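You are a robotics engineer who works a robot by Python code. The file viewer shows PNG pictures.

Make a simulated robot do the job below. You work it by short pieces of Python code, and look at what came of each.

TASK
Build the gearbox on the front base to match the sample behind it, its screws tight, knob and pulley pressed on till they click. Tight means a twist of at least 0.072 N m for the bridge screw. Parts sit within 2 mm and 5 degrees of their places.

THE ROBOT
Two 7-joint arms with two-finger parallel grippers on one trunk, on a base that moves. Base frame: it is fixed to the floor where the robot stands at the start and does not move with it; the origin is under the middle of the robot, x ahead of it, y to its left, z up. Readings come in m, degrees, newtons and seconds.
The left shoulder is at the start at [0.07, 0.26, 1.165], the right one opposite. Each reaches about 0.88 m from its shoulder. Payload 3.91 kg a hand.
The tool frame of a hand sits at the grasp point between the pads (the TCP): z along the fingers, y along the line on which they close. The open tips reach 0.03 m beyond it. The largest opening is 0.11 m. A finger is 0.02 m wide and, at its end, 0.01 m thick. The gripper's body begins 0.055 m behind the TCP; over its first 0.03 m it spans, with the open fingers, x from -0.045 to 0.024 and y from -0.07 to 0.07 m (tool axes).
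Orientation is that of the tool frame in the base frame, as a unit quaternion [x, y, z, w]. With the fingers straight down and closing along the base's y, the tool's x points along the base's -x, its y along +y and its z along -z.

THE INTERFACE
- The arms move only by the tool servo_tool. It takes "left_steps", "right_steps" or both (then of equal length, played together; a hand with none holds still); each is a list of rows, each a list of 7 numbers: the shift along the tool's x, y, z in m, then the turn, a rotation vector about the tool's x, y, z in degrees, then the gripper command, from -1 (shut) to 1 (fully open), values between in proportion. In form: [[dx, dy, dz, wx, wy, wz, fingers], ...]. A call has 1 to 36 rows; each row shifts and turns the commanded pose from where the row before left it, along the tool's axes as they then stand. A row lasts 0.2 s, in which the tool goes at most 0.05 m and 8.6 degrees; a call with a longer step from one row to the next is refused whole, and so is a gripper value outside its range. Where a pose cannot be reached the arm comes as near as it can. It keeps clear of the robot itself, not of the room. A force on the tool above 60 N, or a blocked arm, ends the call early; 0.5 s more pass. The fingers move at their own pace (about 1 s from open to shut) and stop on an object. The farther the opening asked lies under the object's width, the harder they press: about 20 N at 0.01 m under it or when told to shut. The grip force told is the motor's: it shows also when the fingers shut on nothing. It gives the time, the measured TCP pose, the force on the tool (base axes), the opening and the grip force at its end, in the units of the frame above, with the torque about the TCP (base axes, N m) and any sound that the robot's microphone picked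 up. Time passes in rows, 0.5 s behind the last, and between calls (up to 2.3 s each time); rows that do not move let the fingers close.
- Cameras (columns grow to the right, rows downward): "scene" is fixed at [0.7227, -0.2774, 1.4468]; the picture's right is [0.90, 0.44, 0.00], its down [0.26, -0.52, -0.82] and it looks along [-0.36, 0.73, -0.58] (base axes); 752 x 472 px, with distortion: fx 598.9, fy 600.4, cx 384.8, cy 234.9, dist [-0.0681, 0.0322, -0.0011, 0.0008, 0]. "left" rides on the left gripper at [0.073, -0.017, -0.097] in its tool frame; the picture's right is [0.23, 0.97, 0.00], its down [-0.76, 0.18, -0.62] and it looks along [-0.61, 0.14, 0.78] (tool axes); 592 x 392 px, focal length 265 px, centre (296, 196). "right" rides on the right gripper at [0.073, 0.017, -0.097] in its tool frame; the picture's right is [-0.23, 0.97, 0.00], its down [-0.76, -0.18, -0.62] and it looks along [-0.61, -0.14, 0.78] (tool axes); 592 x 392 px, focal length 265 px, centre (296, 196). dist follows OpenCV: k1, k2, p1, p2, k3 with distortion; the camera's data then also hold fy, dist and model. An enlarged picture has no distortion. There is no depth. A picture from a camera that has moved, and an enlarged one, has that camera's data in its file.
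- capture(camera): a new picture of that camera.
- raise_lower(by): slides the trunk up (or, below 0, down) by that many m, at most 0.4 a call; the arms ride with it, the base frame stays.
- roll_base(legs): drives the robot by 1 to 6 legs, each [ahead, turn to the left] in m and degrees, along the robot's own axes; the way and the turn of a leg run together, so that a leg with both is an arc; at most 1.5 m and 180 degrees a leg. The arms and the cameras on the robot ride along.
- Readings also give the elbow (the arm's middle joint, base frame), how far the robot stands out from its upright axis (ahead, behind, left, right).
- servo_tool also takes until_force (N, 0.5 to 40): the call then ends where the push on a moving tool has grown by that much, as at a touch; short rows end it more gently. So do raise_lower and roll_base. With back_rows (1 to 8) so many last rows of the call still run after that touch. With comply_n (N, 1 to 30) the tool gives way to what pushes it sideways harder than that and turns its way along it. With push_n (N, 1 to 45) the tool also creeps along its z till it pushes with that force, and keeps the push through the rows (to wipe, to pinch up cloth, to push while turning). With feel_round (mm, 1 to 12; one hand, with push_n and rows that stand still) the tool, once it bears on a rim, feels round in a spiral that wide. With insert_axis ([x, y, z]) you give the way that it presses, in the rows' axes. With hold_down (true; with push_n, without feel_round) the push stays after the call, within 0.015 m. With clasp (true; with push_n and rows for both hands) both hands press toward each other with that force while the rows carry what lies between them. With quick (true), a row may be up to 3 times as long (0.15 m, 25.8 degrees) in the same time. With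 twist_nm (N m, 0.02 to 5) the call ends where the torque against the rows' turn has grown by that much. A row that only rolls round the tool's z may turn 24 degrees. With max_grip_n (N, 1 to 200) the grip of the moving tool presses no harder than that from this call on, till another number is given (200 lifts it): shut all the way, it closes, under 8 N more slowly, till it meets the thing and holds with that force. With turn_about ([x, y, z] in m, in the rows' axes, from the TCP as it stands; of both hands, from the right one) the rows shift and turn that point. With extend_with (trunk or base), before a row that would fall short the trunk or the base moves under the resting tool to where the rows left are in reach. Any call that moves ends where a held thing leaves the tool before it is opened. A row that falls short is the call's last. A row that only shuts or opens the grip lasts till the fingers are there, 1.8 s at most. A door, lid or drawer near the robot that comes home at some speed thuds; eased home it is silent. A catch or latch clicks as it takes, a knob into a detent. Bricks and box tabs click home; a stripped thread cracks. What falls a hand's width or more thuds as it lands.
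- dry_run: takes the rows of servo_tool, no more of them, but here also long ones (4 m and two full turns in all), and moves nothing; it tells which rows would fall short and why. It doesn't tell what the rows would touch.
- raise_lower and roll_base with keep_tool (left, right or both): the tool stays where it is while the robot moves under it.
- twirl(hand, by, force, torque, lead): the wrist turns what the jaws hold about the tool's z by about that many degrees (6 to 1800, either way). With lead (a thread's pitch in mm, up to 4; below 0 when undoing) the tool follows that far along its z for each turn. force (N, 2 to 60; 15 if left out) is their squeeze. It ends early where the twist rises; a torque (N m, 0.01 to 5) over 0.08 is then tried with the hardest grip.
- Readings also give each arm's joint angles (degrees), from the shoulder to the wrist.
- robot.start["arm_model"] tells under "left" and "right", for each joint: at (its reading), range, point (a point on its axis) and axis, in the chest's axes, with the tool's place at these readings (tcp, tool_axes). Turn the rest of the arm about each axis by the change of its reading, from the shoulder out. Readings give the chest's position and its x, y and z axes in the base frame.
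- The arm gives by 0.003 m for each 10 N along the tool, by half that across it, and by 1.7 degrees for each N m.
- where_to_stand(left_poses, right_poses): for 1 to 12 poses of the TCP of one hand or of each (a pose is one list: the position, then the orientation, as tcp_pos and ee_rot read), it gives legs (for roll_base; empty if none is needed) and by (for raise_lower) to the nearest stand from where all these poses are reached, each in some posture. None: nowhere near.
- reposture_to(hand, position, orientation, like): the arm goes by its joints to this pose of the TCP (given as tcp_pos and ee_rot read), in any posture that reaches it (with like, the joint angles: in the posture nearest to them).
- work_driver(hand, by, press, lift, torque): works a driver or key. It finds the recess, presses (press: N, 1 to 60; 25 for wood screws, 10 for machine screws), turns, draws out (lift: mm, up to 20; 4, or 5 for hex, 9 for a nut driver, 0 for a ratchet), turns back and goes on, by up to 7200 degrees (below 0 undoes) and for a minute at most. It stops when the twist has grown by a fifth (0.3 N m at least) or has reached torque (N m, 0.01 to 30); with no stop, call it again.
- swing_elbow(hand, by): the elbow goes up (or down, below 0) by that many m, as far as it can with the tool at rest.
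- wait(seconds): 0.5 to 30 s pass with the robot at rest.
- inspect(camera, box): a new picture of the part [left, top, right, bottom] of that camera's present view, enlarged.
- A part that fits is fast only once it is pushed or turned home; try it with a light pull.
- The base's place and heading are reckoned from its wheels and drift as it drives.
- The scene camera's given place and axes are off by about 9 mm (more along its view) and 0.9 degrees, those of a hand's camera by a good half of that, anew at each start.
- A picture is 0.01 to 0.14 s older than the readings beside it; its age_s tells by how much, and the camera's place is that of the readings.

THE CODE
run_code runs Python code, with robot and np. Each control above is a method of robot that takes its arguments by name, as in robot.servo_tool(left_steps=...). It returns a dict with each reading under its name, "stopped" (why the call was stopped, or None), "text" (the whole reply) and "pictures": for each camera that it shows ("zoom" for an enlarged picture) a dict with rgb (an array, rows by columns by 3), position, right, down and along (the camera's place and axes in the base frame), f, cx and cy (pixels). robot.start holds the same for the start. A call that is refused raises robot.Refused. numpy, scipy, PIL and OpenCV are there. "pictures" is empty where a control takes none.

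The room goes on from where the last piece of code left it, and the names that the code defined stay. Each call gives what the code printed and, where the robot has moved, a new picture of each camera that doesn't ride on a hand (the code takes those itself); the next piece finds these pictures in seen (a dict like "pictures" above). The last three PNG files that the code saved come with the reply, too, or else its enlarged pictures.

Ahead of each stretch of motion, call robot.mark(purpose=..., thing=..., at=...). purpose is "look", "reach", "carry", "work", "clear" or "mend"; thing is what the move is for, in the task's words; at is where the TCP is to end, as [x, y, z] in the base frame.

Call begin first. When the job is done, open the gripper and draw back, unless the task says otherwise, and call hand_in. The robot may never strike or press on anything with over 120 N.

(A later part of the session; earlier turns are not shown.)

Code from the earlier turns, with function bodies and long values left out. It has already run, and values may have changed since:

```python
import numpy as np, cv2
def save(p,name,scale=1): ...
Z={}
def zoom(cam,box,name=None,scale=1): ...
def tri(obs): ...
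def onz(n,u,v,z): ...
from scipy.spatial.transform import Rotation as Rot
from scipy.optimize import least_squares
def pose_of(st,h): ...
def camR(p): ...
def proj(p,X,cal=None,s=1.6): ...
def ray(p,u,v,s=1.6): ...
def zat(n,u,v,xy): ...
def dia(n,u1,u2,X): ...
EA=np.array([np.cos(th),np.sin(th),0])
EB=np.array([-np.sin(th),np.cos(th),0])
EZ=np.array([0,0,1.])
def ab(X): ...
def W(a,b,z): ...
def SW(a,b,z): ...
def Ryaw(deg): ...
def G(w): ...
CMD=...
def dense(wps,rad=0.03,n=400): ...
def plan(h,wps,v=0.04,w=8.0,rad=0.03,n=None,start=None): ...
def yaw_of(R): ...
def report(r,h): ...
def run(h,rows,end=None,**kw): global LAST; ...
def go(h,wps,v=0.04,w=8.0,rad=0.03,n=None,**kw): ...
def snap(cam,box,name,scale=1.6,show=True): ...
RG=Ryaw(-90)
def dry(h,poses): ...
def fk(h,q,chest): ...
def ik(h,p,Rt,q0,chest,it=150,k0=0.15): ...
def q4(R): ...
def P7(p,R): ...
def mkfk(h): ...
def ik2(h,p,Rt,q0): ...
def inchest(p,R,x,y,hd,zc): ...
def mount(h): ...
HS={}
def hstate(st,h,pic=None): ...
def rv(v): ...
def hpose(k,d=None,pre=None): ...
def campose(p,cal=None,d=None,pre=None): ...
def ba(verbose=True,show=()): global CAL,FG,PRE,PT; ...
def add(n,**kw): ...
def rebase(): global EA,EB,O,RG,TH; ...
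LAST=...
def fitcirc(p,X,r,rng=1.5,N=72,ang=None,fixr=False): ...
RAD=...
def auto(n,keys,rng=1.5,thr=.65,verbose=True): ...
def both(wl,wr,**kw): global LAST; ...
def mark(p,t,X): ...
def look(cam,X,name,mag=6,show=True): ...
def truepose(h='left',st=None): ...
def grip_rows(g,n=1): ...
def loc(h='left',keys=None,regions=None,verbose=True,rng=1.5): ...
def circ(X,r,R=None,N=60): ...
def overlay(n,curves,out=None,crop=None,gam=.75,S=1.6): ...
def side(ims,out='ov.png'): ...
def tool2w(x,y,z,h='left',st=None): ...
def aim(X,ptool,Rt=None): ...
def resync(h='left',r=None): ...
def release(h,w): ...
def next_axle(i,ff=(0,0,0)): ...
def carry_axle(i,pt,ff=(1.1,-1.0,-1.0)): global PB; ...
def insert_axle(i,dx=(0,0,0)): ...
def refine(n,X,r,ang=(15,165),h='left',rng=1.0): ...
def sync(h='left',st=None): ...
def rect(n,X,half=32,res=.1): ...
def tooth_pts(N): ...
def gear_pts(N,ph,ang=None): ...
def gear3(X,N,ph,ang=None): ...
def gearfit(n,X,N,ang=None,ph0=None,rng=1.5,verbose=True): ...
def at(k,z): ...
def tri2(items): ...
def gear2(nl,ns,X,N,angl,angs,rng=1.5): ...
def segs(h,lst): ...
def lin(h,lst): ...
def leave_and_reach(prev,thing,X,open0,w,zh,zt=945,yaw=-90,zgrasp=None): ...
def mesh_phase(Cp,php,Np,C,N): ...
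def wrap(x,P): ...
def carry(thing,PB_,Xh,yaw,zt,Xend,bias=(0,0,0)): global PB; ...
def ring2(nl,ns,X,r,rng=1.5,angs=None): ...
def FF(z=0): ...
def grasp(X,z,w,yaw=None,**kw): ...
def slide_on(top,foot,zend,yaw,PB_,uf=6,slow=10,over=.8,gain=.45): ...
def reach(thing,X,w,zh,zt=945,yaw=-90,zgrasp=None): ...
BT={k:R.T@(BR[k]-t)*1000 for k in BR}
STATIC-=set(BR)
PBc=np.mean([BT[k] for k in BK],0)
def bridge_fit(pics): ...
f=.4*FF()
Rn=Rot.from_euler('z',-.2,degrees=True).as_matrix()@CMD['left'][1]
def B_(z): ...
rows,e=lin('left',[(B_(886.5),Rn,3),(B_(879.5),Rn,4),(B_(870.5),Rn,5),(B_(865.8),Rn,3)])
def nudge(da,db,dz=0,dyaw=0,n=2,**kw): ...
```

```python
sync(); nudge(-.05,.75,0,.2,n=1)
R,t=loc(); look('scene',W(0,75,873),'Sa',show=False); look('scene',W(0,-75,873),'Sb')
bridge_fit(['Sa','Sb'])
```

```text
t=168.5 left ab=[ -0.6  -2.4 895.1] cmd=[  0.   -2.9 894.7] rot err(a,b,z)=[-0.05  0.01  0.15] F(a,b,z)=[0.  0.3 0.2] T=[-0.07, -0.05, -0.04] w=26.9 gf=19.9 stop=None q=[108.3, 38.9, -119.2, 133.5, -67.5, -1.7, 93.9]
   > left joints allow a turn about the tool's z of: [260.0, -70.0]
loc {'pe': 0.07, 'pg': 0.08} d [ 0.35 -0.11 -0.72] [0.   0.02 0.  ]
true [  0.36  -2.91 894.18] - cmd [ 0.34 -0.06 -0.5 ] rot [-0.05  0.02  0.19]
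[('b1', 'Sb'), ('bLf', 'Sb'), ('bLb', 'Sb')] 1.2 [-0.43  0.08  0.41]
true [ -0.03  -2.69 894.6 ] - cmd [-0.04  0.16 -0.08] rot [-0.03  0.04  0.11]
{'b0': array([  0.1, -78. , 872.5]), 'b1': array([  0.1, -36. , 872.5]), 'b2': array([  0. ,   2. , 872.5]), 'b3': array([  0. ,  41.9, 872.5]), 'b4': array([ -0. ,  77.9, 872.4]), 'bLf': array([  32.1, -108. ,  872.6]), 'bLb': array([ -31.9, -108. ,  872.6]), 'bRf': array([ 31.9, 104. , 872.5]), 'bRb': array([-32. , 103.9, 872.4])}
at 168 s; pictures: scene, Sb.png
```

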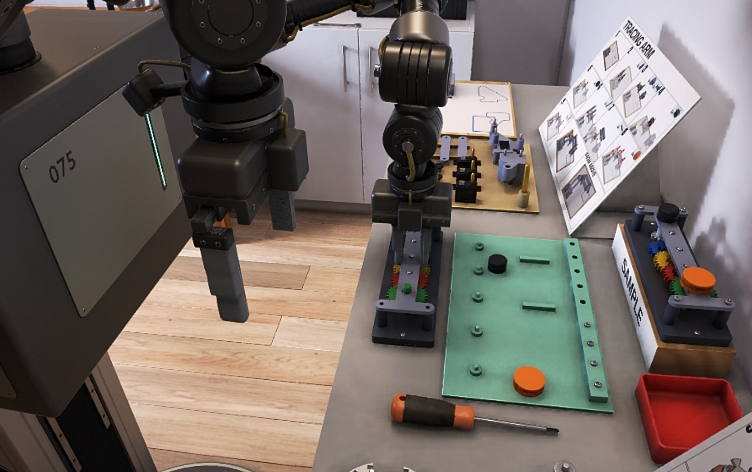

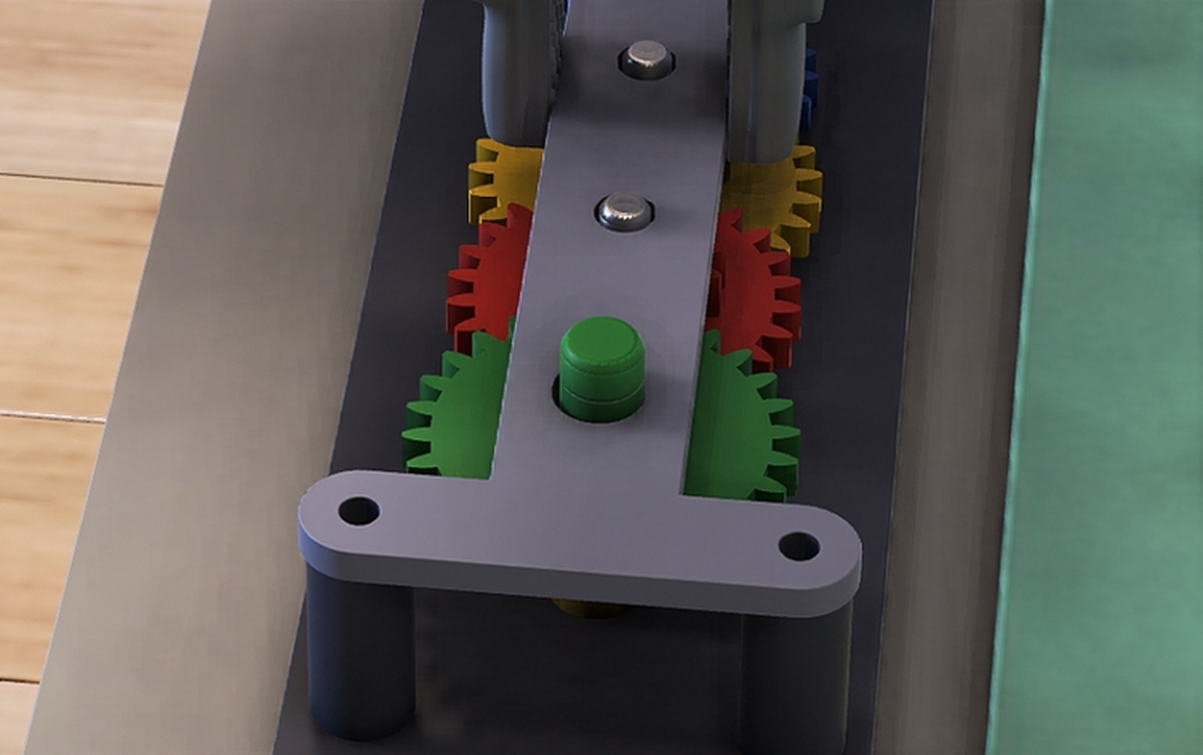

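```python
STATIC-={'PLf','PLb','PRf','PRb'}
R,t=leave_and_reach('bridge','bridge screw',PT['sc0'],40,17,882,zt=945,yaw=-90,zgrasp=867.3)
look('left',at('sc0',840),'La',mag=5); look('scene',W(0,90,873),'Sa'); look('scene',W(0,-90,873),'Sb',show=False); look('scene',at('sc0',842),'Sc')
HO={'Lf':(-32,103.95),'Lb':(32,103.95),'Rf':(-31.85,-108),'Rb':(32.1,-108)}
def holes(names=HO):
    out={}
    for k in names:
        X=W(*HO[k],872.55); look('scene',X,'Sh',show=False); f=fitcirc(Z['Sh'],X,2.95,1.0); out[k]=f[0]; print(k,(ab(f[0])-ab(X))[:2].round(2),round(f[1],2),round(f[2],2))
    return out
HX=holes()
```

```text
t=169.0 left ab=[ -0.5  -2.2 895. ] cmd=[ -0.   -2.7 894.6] rot err(a,b,z)=[-0.02 -0.03  0.13] F(a,b,z)=[ 0.   0.3 -0.1] T=[0.01, 0.03, 0.0] w=39.9 gf=0.1 stop=None q=[108.3, 39.0, -119.2, 133.5, -67.5, -1.7, 94.0]
   > left_mean force: [-0.38, 0.22, -0.13]
   > right_mean force: [-0.26, -0.06, -0.01]
   > left joints allow a turn about the tool's z of: [260.0, -70.0]
t=172.0 left ab=[256.5 -84.1 880.5] cmd=[257.2 -83.1 882. ] rot err(a,b,z)=[ 0.32 -0.05 -0.13] F(a,b,z)=[-0.6 -0.4  0.7] T=[-0.04, 0.02, 0.0] w=16.8 gf=0.1 stop=None q=[101.1, 8.8, -127.2, 59.2, -64.1, 26.9, 56.2]
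   > left joints allow a turn about the tool's z of: [240.0, -130.0]
loc {'k4': 0.04, 'py': 0.04} d [-0.25 -0.11 -0.03] [-0.02  0.02  0.12]
true [255.82 -84.43 879.85] - cmd [-1.33 -1.3  -2.15] rot [ 0.27  0.05 -0.03]
Lf [-0.4   0.12] 2.88 0.93
Lb [-0.31  0.2 ] 2.88 0.99
Rf [0.05 0.14] 2.95 0.99
Rb [0.23 0.21] 2.94 1.0
at 172 s; pictures: scene, La.png, Sa.png, Sc.png
```

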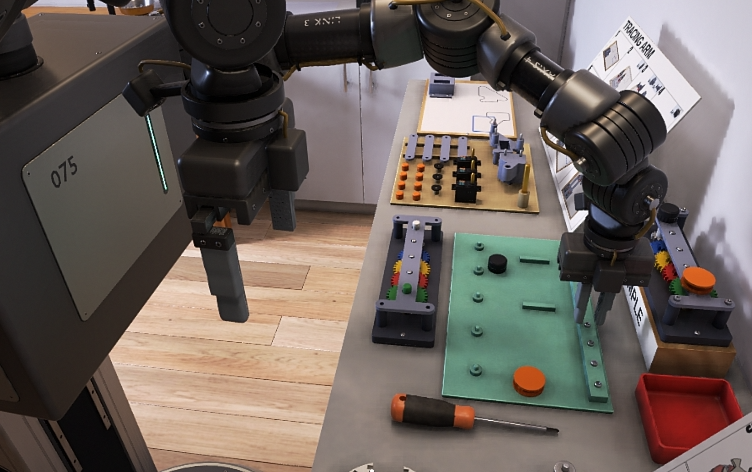

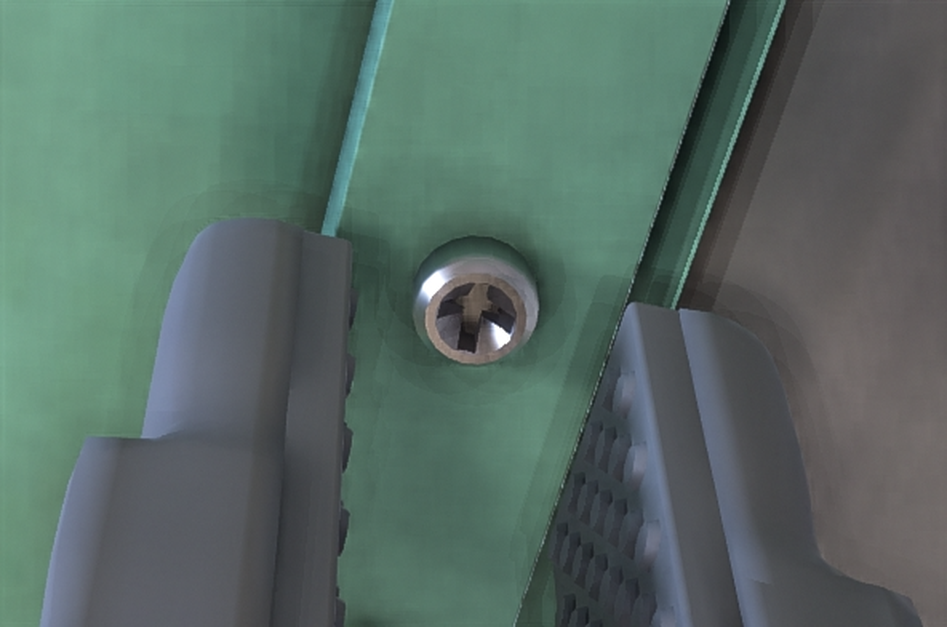

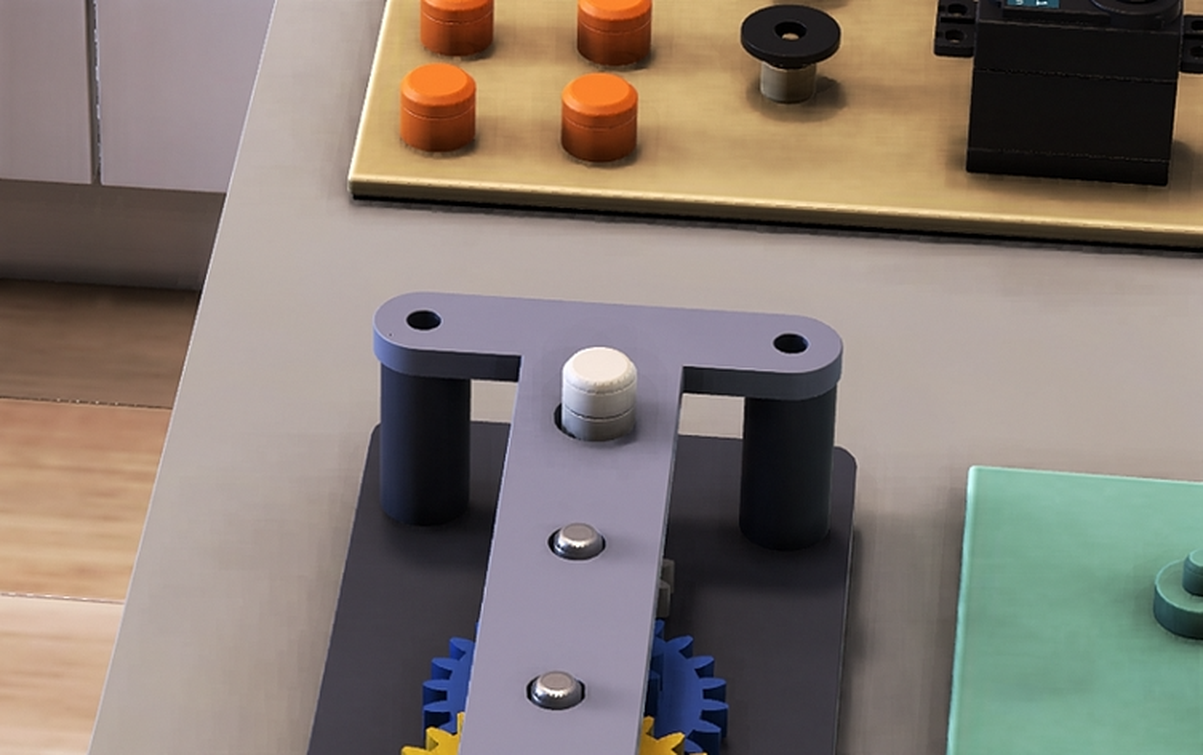

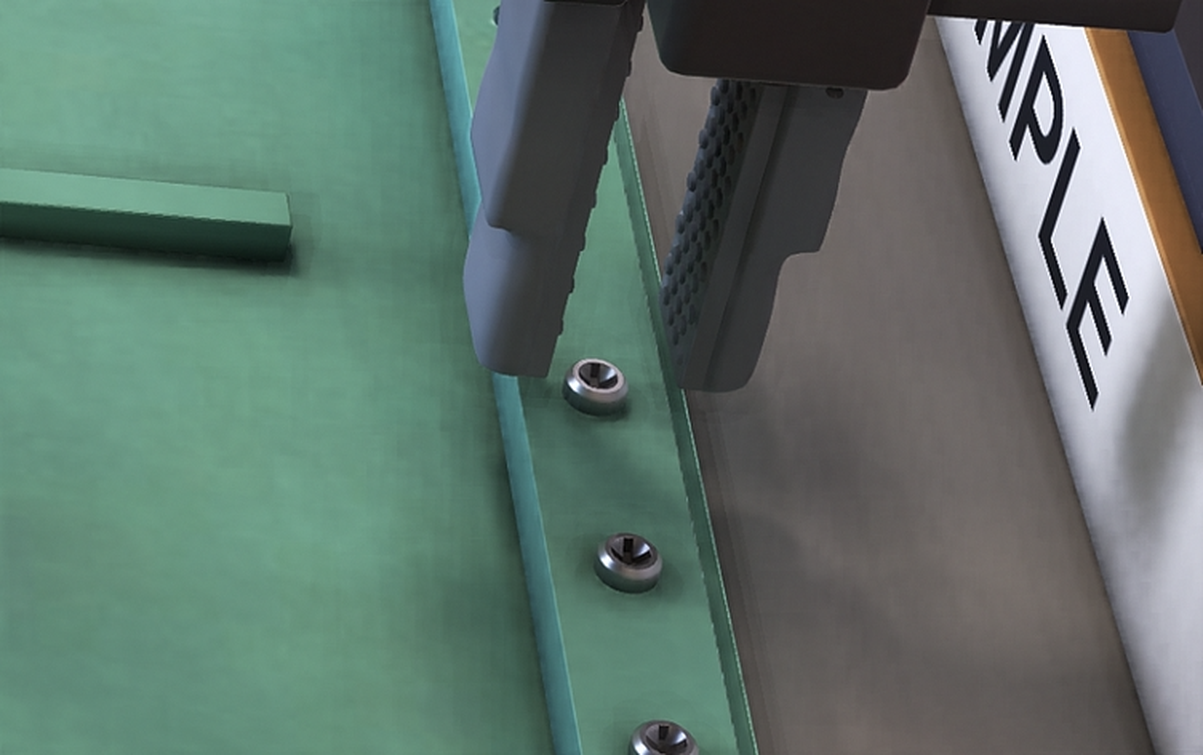

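```python
C,pt=ring2('La','Sc',PT['sc0'],3.0,rng=.6)
print(ab(PT['sc0']))
SC={}
for k in ['sc0','sc1','sc2','sc3']:
    look('scene',PT[k],'Sh',show=False); f=fitcirc(Z['Sh'],at(k,840.8),3.0,.6); print(k,ab(f[0]).round(2),round(f[1],2),round(f[2],2),ab(PT[k]).round(2))
side([overlay('La',[circ(C,3,N=24),circ(C-[0,0,.0036],4.75,N=24)],crop=(C,200)),overlay('Sc',[circ(C,3,N=24),circ(C-[0,0,.0036],4.75,N=24)],crop=(C,200))])
```

```text
[(array([256.97, -82.87, 840.78]), np.float64(2.86), np.float64(0.93)), (array([257.18, -82.09, 840.78]), np.float64(2.78), np.float64(0.89))]
ring [256.95 -82.62 841.28] in tool [ 1.63  1.17 38.58]
[256.7882 -82.8605 840.782 ]
sc0 [257.19 -82.14 840.8 ] 2.78 0.94 [256.79 -82.86 840.78]
sc1 [ 256.53 -118.32  840.8 ] 2.64 0.82 [ 256.36 -118.52  840.8 ]
sc2 [ 256.12 -154.16  840.8 ] 2.73 0.72 [ 255.89 -154.52  840.83]
sc3 [ 255.57 -190.22  840.8 ] 2.68 0.76 [ 255.5  -190.57  840.8 ]
at 172 s; pictures: ov.png
```

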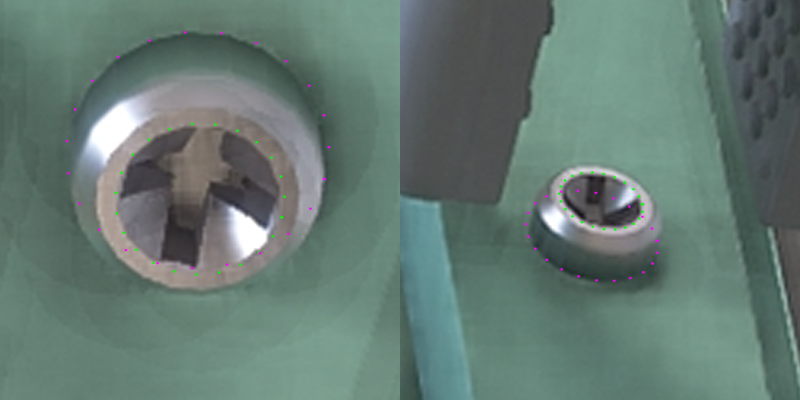

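```python
for k,X in {'sc0':W(257,-82.65,841.2),'sc1':W(256.45,-118.7,841.2),'sc2':W(255.95,-154.6,841.2),'sc3':W(255.45,-190.6,841.2)}.items(): PT[k]=X; RAD[k]=2.85
STATIC|={'sc1','sc2','sc3'}
def pick_screw(k,z=866.8):
    sync(); a=ab(PT[k])+.35*FF(); CMD['left'][2]=CMD['left'][2]
    rows,end=plan('left',[(W(a[0],a[1],z),RG)],v=.006); rows+=grip_rows(-1); end[2]=-1.
    run('left',rows,end); R,t=loc()
    look('left',PT[k],'La',mag=6); look('scene',PT[k],'Sa')
    g=R.T@(PT[k]-t)*1000; print('expected in tool',g.round(2)); return g
g=pick_screw('sc0')
```

```text
t=173.7 left ab=[257.9 -80.7 868. ] cmd=[256.7 -83.2 866.8] rot err(a,b,z)=[-0.25 -0.04 -0.19] F(a,b,z)=[0.1 0.6 1.9] T=[0.04, -0.01, 0.01] w=8.2 gf=19.8 stop=None q=[99.7, 9.1, -127.3, 58.4, -63.1, 26.4, 55.7]
   > left joints allow a turn about the tool's z of: [240.0, -130.0]
loc {'k4': 0.03} d [-0.65 -0.5  -0.06] [-0.01  0.01  0.02]
true [257.33 -81.59 867.2 ] - cmd [0.61 1.57 0.4 ] rot [-0.2  -0.05 -0.13]
expected in tool [-0.97 -0.35 26.  ]
at 174 s; pictures: scene, La.png, Sa.png
```

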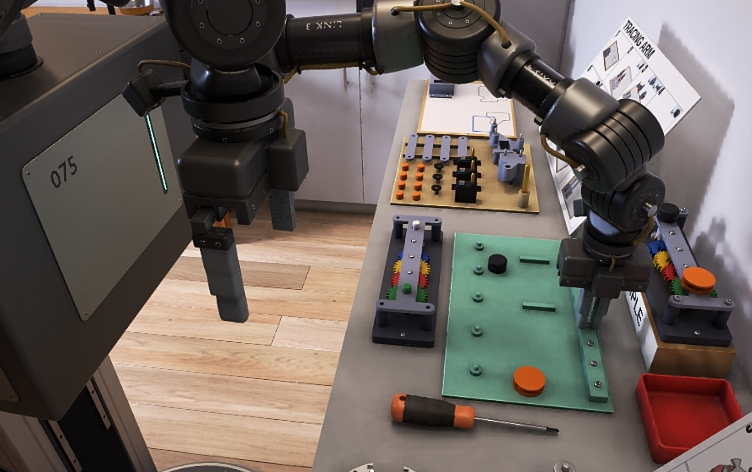

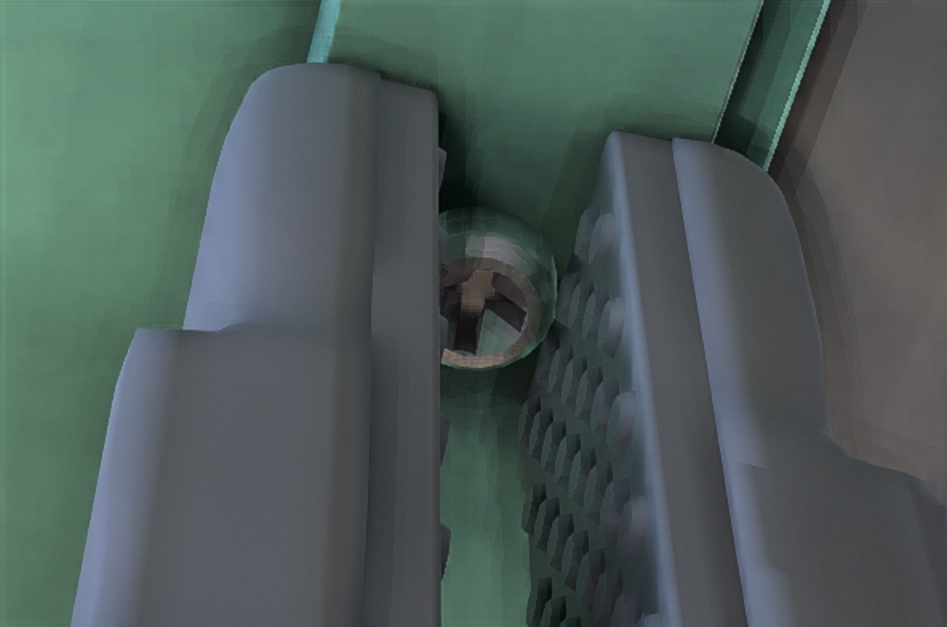

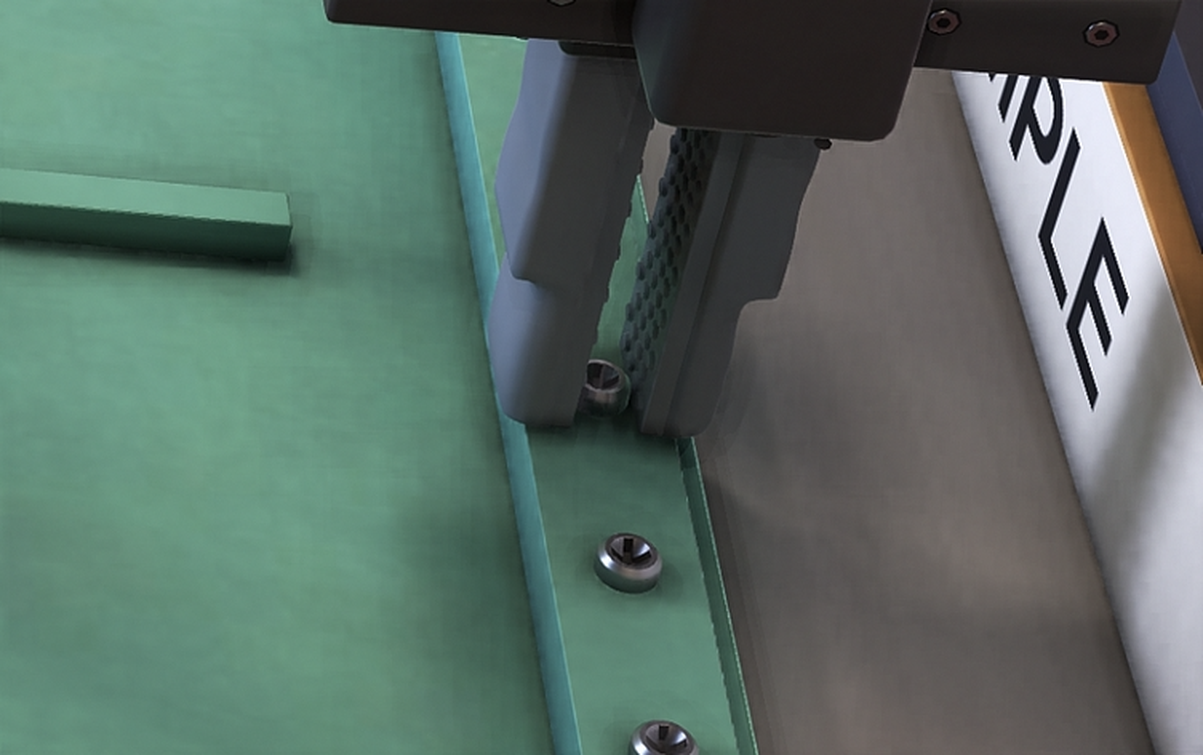

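```python
def carry_screw(g,hole,zh):
    global PS
    sync(); c=ab(CMD['left'][0]); PS=np.array([g[0],-.15,30.]); tgt=ab(aim(W(*HO[hole],zh),PS))+.8*FF()
    mark('carry','bridge screw',aim(W(*HO[hole],877),PS))
    r1,e1=plan('left',[(W(c[0],c[1],c[2]+14),CMD['left'][1])],n=3)
    r2,e2=plan('left',[(W(c[0],c[1],945),RG),(W(tgt[0],tgt[1],945),RG),(W(*tgt),RG)],rad=.02,start=e1)
    run('left',r1+r2,e2); R,t=loc()
    look('left',tool2w(0,0,36),'La',mag=6); look('scene',tool2w(0,0,38),'Sa'); return R,t
STATIC-={'sc0'}
for k in HO: PT['h'+k]=HX[k]; RAD['h'+k]=2.95; STATIC.add('h'+k)
R,t=carry_screw(g,'Rb',895)
```

```text
t=176.9 left ab=[  31.9 -106.7  927.7] cmd=[  32.2 -106.9  925. ] rot err(a,b,z)=[-0.11  0.35  0.47] F(a,b,z)=[-0.4  0.3 -0.2] T=[0.0, 0.03, 0.03] w=8.1 gf=19.6 stop=None q=[109.5, 22.9, -111.8, 122.8, -68.5, 7.9, 101.7]
   > left joints allow a turn about the tool's z of: [270.0, -70.0]
loc {'hRb': 0.02, 'hRf': 0.06, 'pg': 0.03, 'py': 0.08, 'pulley': 0.07} d [-0.13 -0.02  0.19] [ 0.02  0.02 -0.02]
true [  32.11 -107.    927.26] - cmd [-0.06 -0.13  2.26] rot [-0.11  0.3   0.41]
at 177 s; pictures: scene, La.png, Sa.png
```

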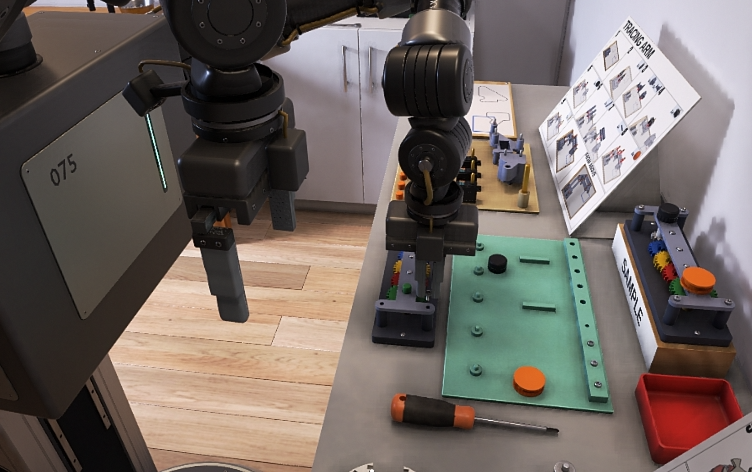

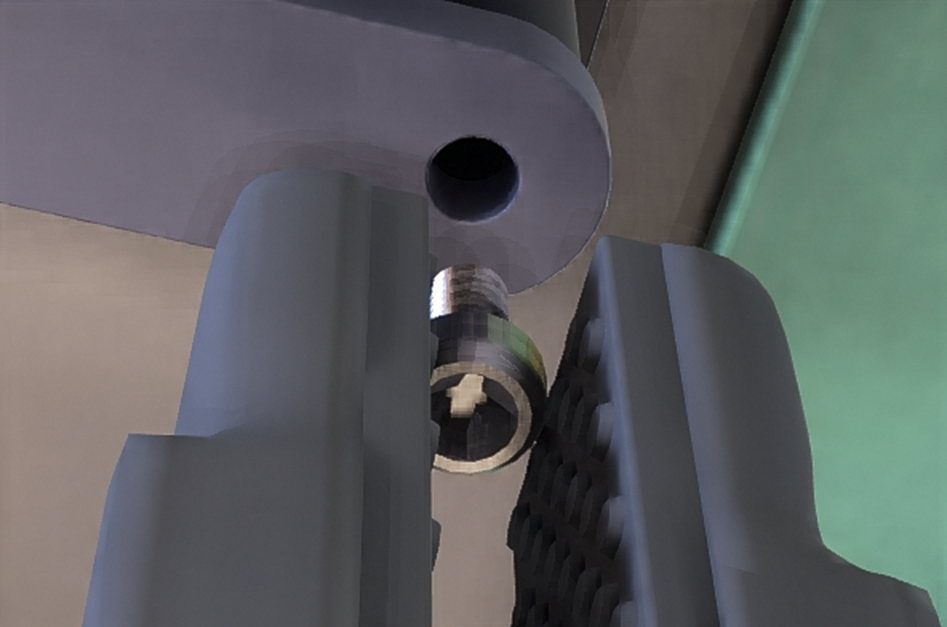

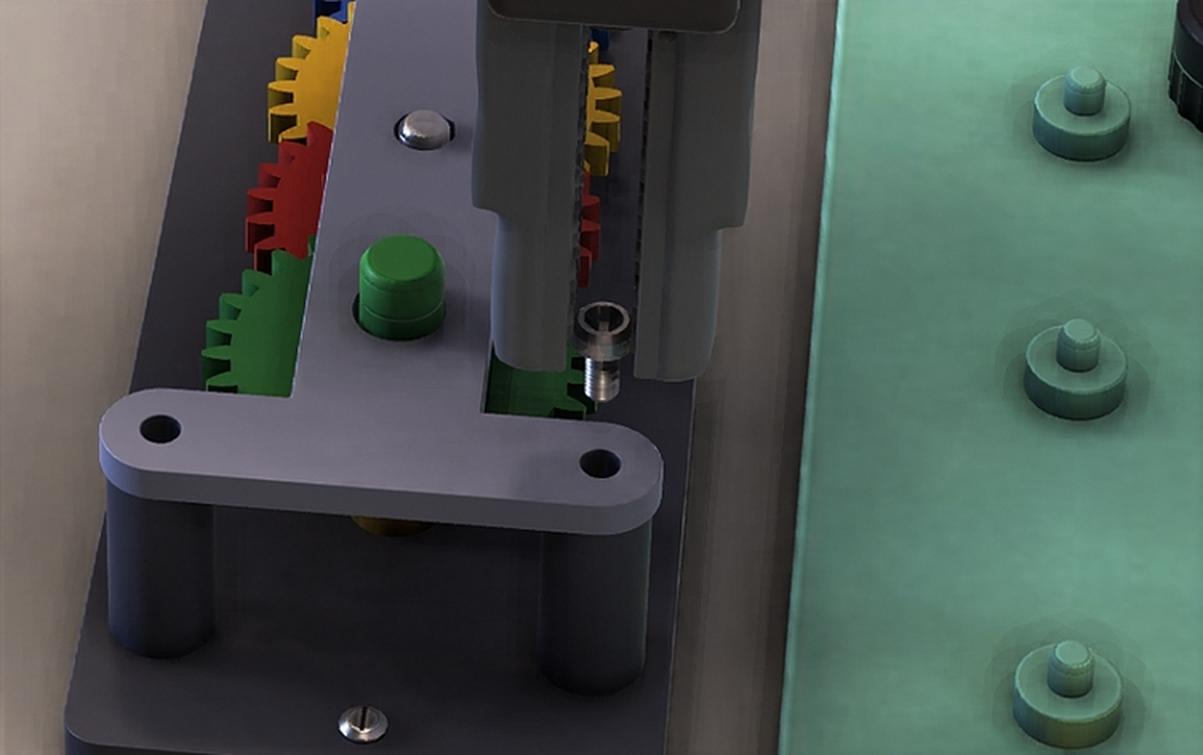

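```python
def screw_ov(g,L=12,dx=0,dy=0):
    cs=[circ(tool2w(g[0],g[1],g[2]),2.85,N=24),circ(tool2w(g[0]+dx,g[1]+dy,g[2]+4+L-.6),2.5,N=24)]
    side([overlay('La',cs,crop=(tool2w(0,0,34),300)),cv2.resize(overlay('Sa',cs,crop=(tool2w(0,0,34),150)),None,fx=2,fy=2,interpolation=cv2.INTER_CUBIC)])
f1=fitcirc(Z['La'],tool2w(-1,-.15,26),2.85,.7,ang=(-110,130)); f2=fitcirc(Z['Sa'],tool2w(-1,-.15,26),2.85,.7)
C=tri2([('La',f1[0]),('Sa',f2[0])]); g=R.T@(C-t)*1000; print(g,f1[1:],f2[1:]); screw_ov(g)
```

```text
[-1.2242 -0.097  26.3993] (np.float64(2.844947705939428), np.float64(0.9861111111111112)) (np.float64(2.77025019105678), np.float64(0.9722222222222222))
at 177 s; pictures: ov.png
```

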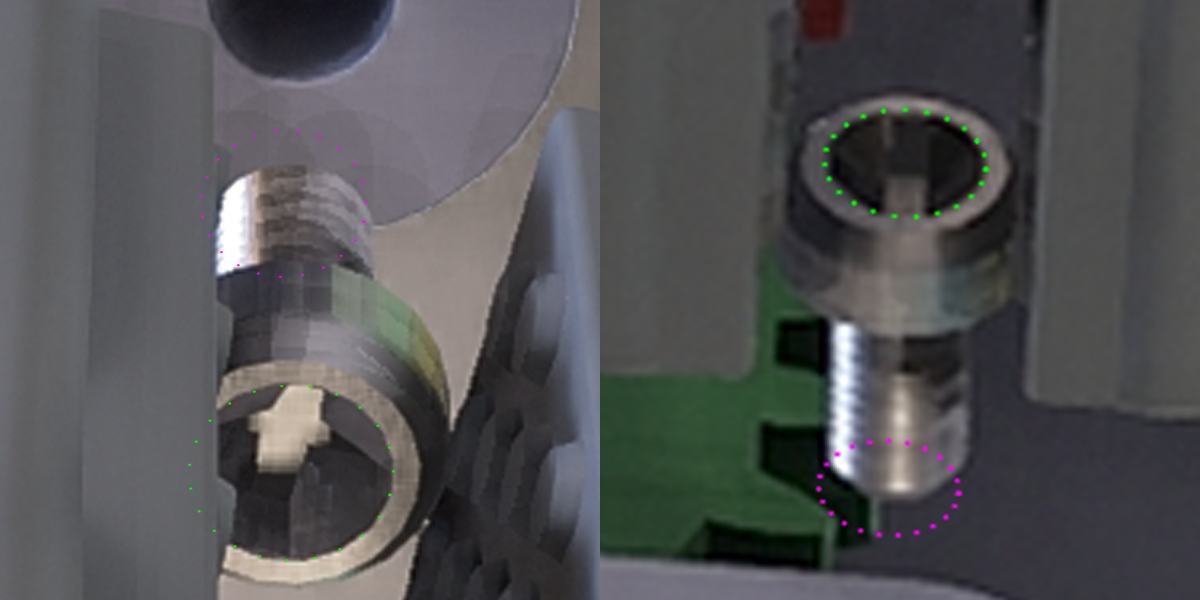

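```python
def screw_to(hole,tipt,z,gain=.35,n=4,**kw):
    sync(); h=ab(PT['h'+hole])+gain*FF(); Rn=RG if gain else CMD['left'][1]
    rows,e=plan('left',[(aim(W(h[0],h[1],z),tipt,Rn),Rn)],n=n); r=run('left',rows,e,**kw); R,t=loc()
    look('left',tool2w(0,0,36),'La',mag=6,show=False); look('scene',tool2w(0,0,38),'Sa',show=False)
    return R,t
def screw_meas(g,tipoff):
    R,t=hpose(hstate(LAST,'left')); f1=fitcirc(Z['La'],tool2w(*g),2.85,.7,ang=(-110,130)); f2=fitcirc(Z['Sa'],tool2w(*g),2.8,.7)
    print('head by hand cam',ab(f1[0]).round(2),round(f1[2],2),'by scene',ab(f2[0]).round(2),round(f2[2],2))
    if f2[2]>.7 and f1[2]>.7:
        # the scene camera fixes the hand's place across its view
        o,d=ray(Z['Sa'],*proj(Z['Sa'],f2[0])); v=f1[0]-o; shift=-(v-d*(v@d)); HS[Z['La']['k']]['d'][:3]+=shift*.8; print('shift',(shift@np.c_[EA,EB,EZ]*1000).round(2))
    g=R.T@(f1[0]-t)*1000; print('head in tool',g.round(2),'tip',ab(tool2w(*(g+tipoff))).round(2)); return g
TO=np.array([-.22,.35,14.0])
R,t=screw_to('Rb',g+TO,875.5); g=screw_meas(g,TO); print(ab(PT['hRb'])); screw_ov(g,10,*TO[:2])
```

```text
t=178.0 left ab=[  31.9 -104.7  914.8] cmd=[  32.  -106.3  915.9] rot err(a,b,z)=[-0.05 -0.32 -0.19] F(a,b,z)=[0.5 0.  0.9] T=[-0.03, 0.0, -0.01] w=8.1 gf=19.4 stop=None q=[107.9, 22.8, -112.6, 122.8, -68.2, 5.5, 101.0]
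   > left joints allow a turn about the tool's z of: [270.0, -70.0]
loc {'hRf': 0.04, 'pg': 0.04, 'py': 0.05, 'pulley': 0.1} d [ 0.3  -0.15 -0.25] [0.03 0.06 0.05]
true [  32.47 -105.38  914.55] - cmd [ 0.51  0.91 -1.35] rot [-0.07 -0.24 -0.11]
head by hand cam [  32.45 -106.63  888.15] 1.0 by scene [  32.5  -106.65  888.15] 0.86
shift [ 0.05 -0.01 -0.01]
head in tool [-1.22 -0.13 26.4 ] tip [  32.9  -106.88  874.15]
[  32.3322 -107.7889  872.55  ]
at 178 s; pictures: scene, ov.png
```

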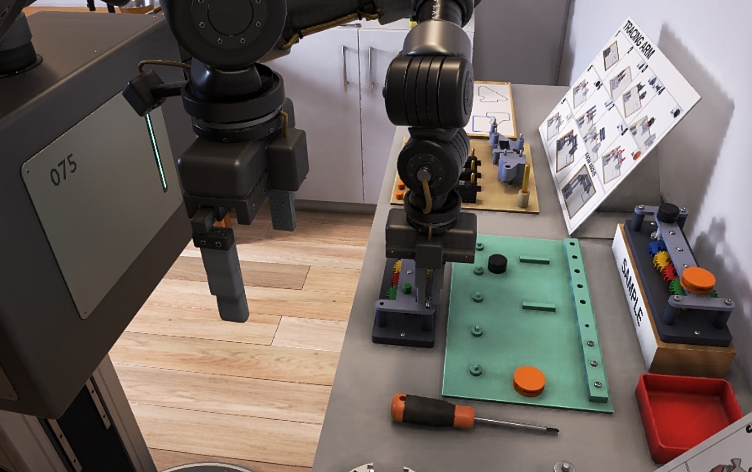

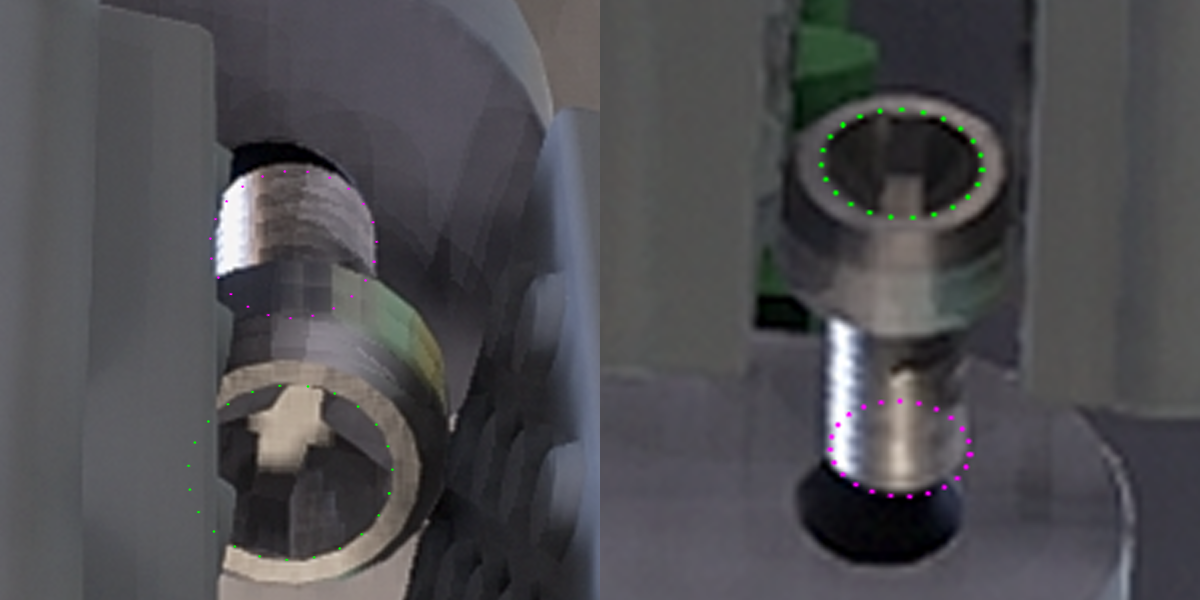

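```python
def screw_in(hole,g,tipoff,gain=.85,zend=865.2):
    sync(); p,Rn,_=CMD['left']; tip=ab(tool2w(*(g+tipoff))); h=(ab(PT['h'+hole])[:2]*.7+np.array(HO[hole])*.3); d=(h-tip[:2])*gain; sh=(d[0]*EA+d[1]*EB)/1000
    dz=tip[2]-zend
    rows,e=lin('left',[(p+sh-[0,0,max(0,tip[2]-874.3)/1000],Rn,1),(p+sh-[0,0,dz/1000],Rn,6)])
    r=run('left',rows,e,until_force=3); R,t=loc()
    look('left',tool2w(0,0,33),'La',mag=6); look('scene',tool2w(0,0,33),'Sa'); return screw_meas(g,tipoff)
g=screw_in('Rb',g,TO)
```

```text
t=180.1 left ab=[  32.2 -106.7  908. ] cmd=[  32.  -106.2  905.6] rot err(a,b,z)=[ 0.02 -0.08 -0.08] F(a,b,z)=[0.1 0.2 1.1] T=[-0.01, -0.01, 0.0] w=7.9 gf=19.9 stop=stopped in row 7 (left hand): the force on the tool changed by as much as was asked; the commanded pose now lies on the row's line, as far along as the tool got q=[107.0, 22.5, -112.8, 122.5, -68.1, 4.6, 100.9]
   > left joints allow a turn about the tool's z of: [270.0, -70.0]
   > stopped in row 7 (left hand): the force on the tool changed by as much as was asked; the commanded pose now lies on the row's line, as far along as the tool got
loc {'hRf': 0.05, 'py': 0.07, 'pulley': 0.08} d [-0.48 -0.19  0.05] [0.03 0.1  0.03]
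true [  32.13 -106.83  907.55] - cmd [ 0.16 -0.62  1.96] rot [0.03 0.   0.01]
head by hand cam [  32.02 -107.74  881.15] 0.97 by scene [  32.23 -108.57  881.15] 0.92
shift [ 0.19 -0.38 -0.42]
head in tool [-0.89 -0.21 26.4 ] tip [  32.58 -108.27  866.82]
at 180 s; pictures: scene, La.png, Sa.png
```

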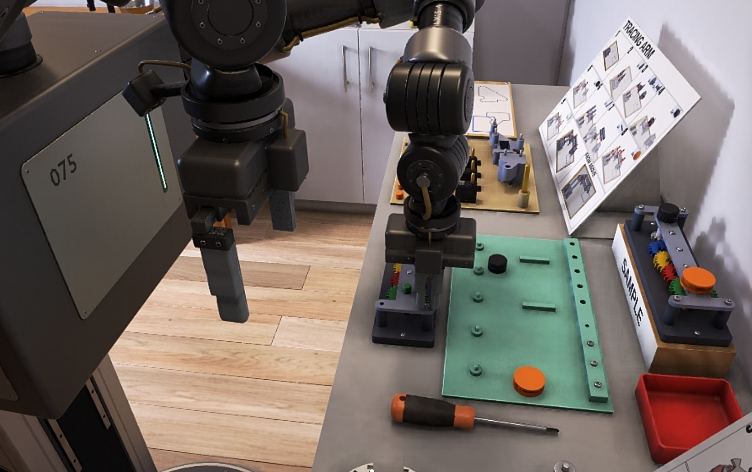

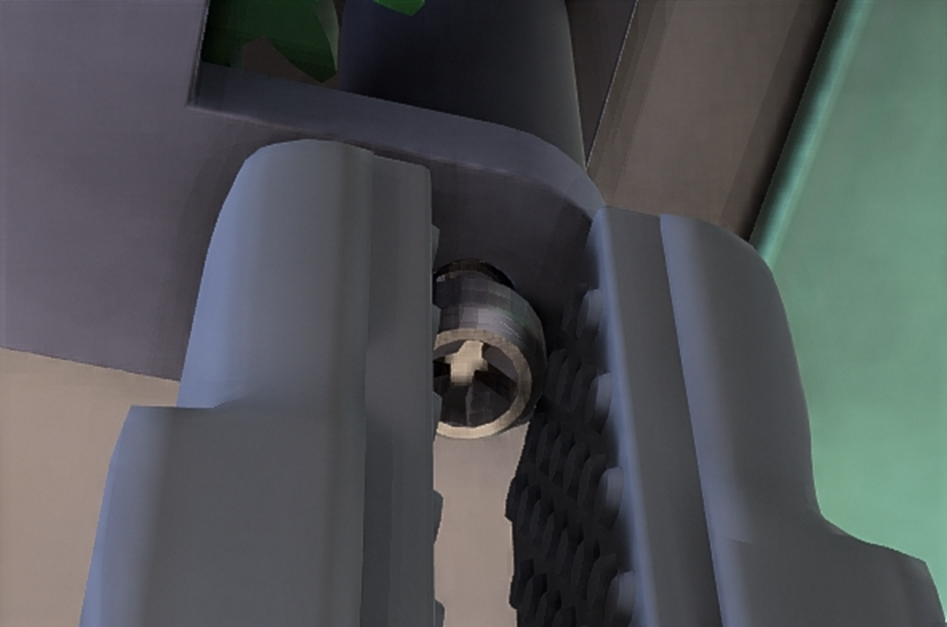

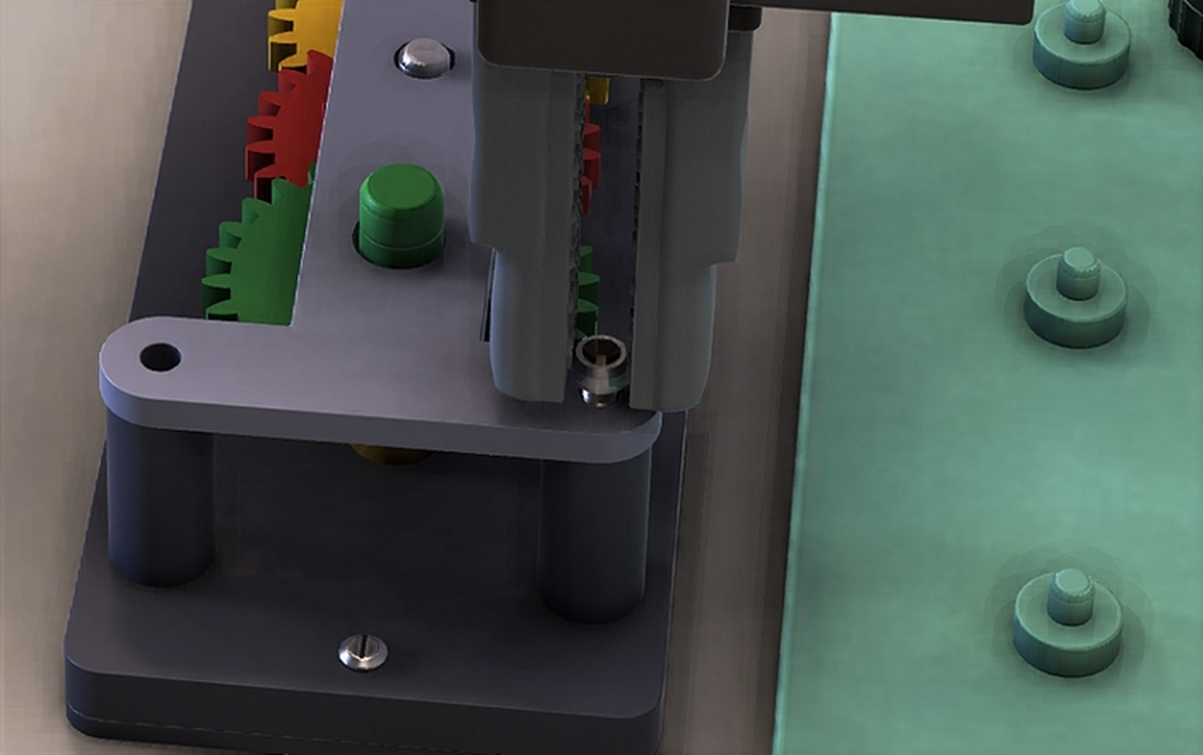

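```python
def head_z(hole,zg=880.5):
    X=W(*HO[hole],zg); look('scene',X,'Sh',show=False); f=fitcirc(Z['Sh'],X,2.8,1.2)
    z,e=zat('Sh',*proj(Z['Sh'],f[0]),X); print(hole,'head top z',round(z*1000,2),'side',round(e*1000,2),'inl',round(f[2],2)); return z*1000
head_z('Rb')
sync(); mark('work','bridge screw',CMD['left'][0]-[0,0,.0004])
piv=[float(g[0]/1000),float(g[1]/1000),0.]
rows=[[0.,0.,0.,0.,0.,w_,-1.] for w_ in [10,18,22,22,22,22,22,22,20]]
p,R0,_=CMD['left']; R1=R0@Rot.from_euler('z',180,degrees=True).as_matrix()
r=run('left',rows,[p+R0@piv-R1@piv,R1,-1.],turn_about=piv,push_n=3)
R,t=loc(); head_z('Rb'); look('left',tool2w(0,0,33),'La',mag=6); look('scene',tool2w(0,0,33),'Sa')
```

```text
Rb head top z 880.61 side 0.1 inl 0.89
t=182.4 left ab=[  33.1 -108.8  907. ] cmd=[  31.9 -108.9  907.2] rot err(a,b,z)=[-0.33 -0.03 -0.34] F(a,b,z)=[-0.3 -2.3  2.4] T=[-0.09, 0.0, -0.02] w=7.9 gf=19.9 stop=None q=[108.0, 21.8, -114.4, 122.4, -66.3, 4.7, -79.0]
   > left joints allow a turn about the tool's z of: [90.0, -250.0]
loc {'hRf': 0.03, 'py': 0.03} d [-0.87 -0.32 -0.03] [0.01 0.01 0.06]
true [  31.89 -109.17  907.43] - cmd [ 0.03 -0.26  0.22] rot [-0.24 -0.06 -0.25]
Rb head top z 880.22 side 0.11 inl 0.89
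at 182 s; pictures: scene, La.png, Sa.png
```

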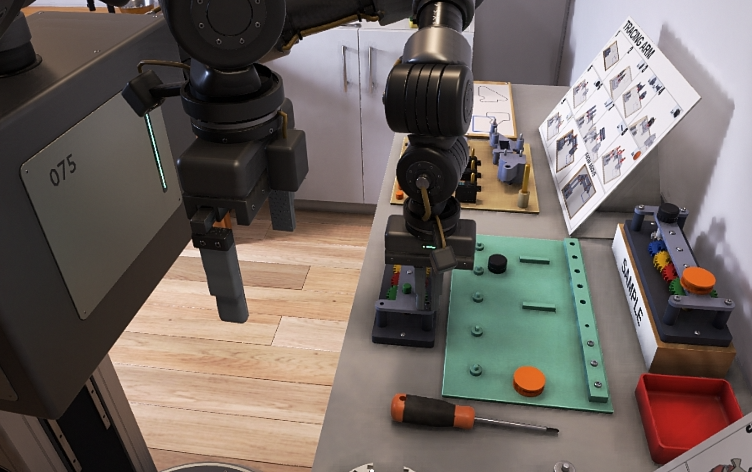

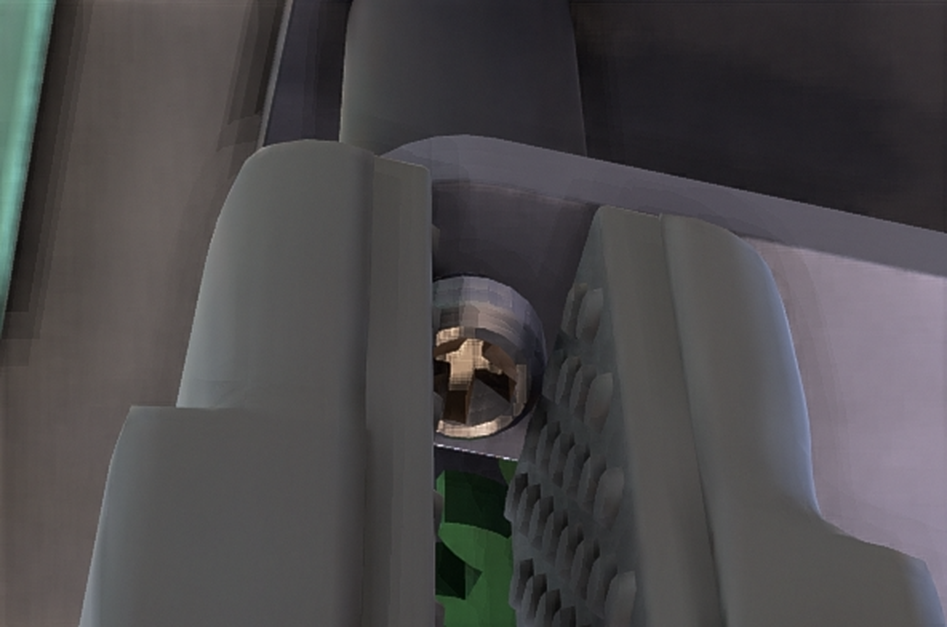

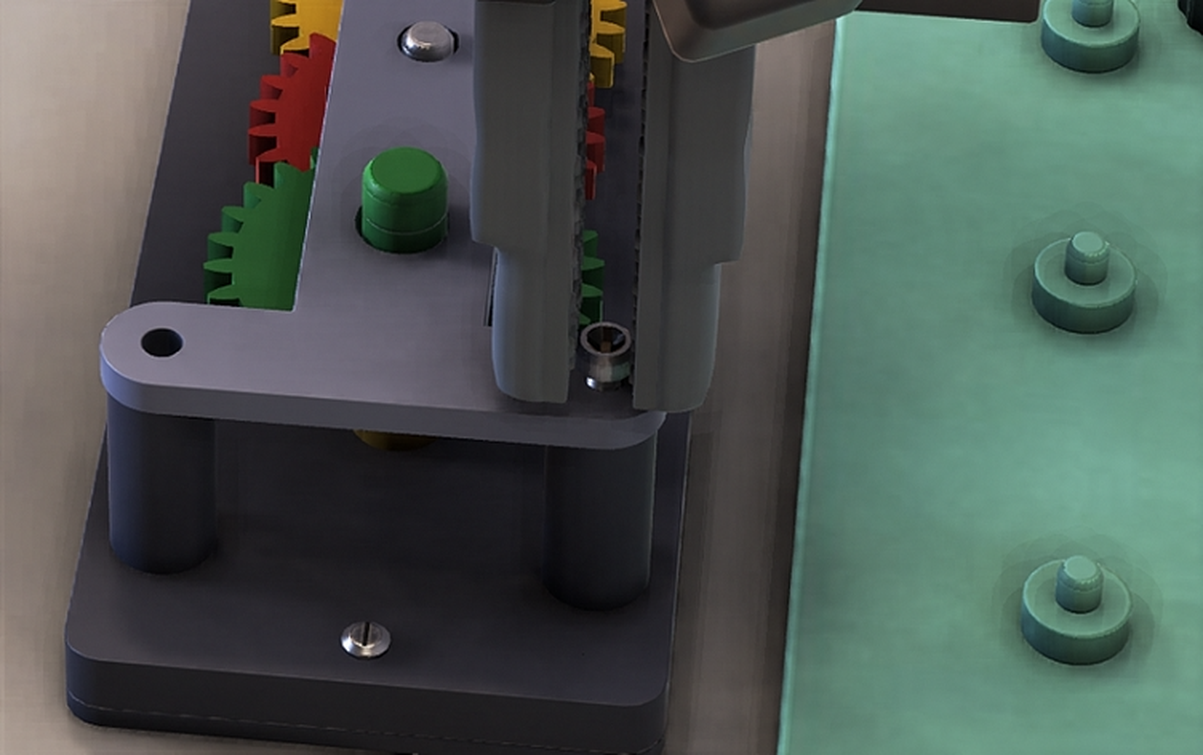

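```python
def to_next_screw(k,w=17,zh=882,thing='bridge screw',zg=867.2):
    sync(); c=ab(CMD['left'][0]); Rc=CMD['left'][1]; a=ab(PT[k])+.5*FF()
    mark('clear','bridge screw',W(c[0],c[1],935)); run('left',release('left',17))
    mid=lambda s:(c[:2]*(1-s)+a[:2]*s)
    wps=[(W(c[0],c[1],928),Rc),(W(*mid(.33),948),Ryaw(-210)),(W(*mid(.66),945),Ryaw(-150),G(w)),(W(a[0],a[1],925),RG,G(w)),(W(a[0],a[1],zh),RG,G(w))]
    mark('reach',thing,W(a[0],a[1],zg)); go('left',wps,rad=.02,w=8.4); return loc()
STATIC-={'hRb'}
R,t=to_next_screw('sc1'); head_z('Rb'); HX.update(holes(['Lf','Lb','Rf']))
for k in ['Lf','Lb','Rf']: PT['h'+k]=HX[k]
look('scene',W(0,-100,873),'Sb'); look('left',PT['sc1'],'La',mag=5)
```

```text
t=183.2 left ab=[  32.7 -108.   906.8] cmd=[  31.9 -109.2  907.4] rot err(a,b,z)=[ 0.67  0.14 -0.  ] F(a,b,z)=[-0.1  0.   0.2] T=[0.03, 0.01, -0.02] w=16.9 gf=0.1 stop=None q=[107.9, 21.4, -114.6, 122.3, -66.6, 4.8, -78.9]
   > left_mean force: [0.12, -0.99, 1.62]
   > right_mean force: [0.38, -0.37, -0.08]
   > left joints allow a turn about the tool's z of: [90.0, -250.0]
t=188.9 left ab=[ 256.1 -117.5  879.8] cmd=[ 256.7 -118.8  882. ] rot err(a,b,z)=[0.37 0.27 0.38] F(a,b,z)=[-0.9  0.3 -0.3] T=[0.0, 0.01, -0.01] w=16.9 gf=0.1 stop=None q=[97.1, 4.9, -119.7, 51.9, -71.1, 23.1, 52.4]
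   > left joints allow a turn about the tool's z of: [240.0, -130.0]
loc {'sc1': 0.02, 'pulley': 0.05, 'pb': 0.04} d [-0.28 -0.62 -0.55] [ 0.03 -0.05 -0.01]
true [ 255.59 -117.97  878.92] - cmd [-1.16  0.8  -3.08] rot [0.4  0.15 0.24]
Rb head top z 880.06 side 0.06 inl 0.65
Lf [-0.39  0.13] 2.88 0.97
Lb [-0.32  0.21] 2.88 0.96
Rf [0.05 0.14] 2.95 0.99
at 189 s; pictures: scene, Sb.png, La.png
```

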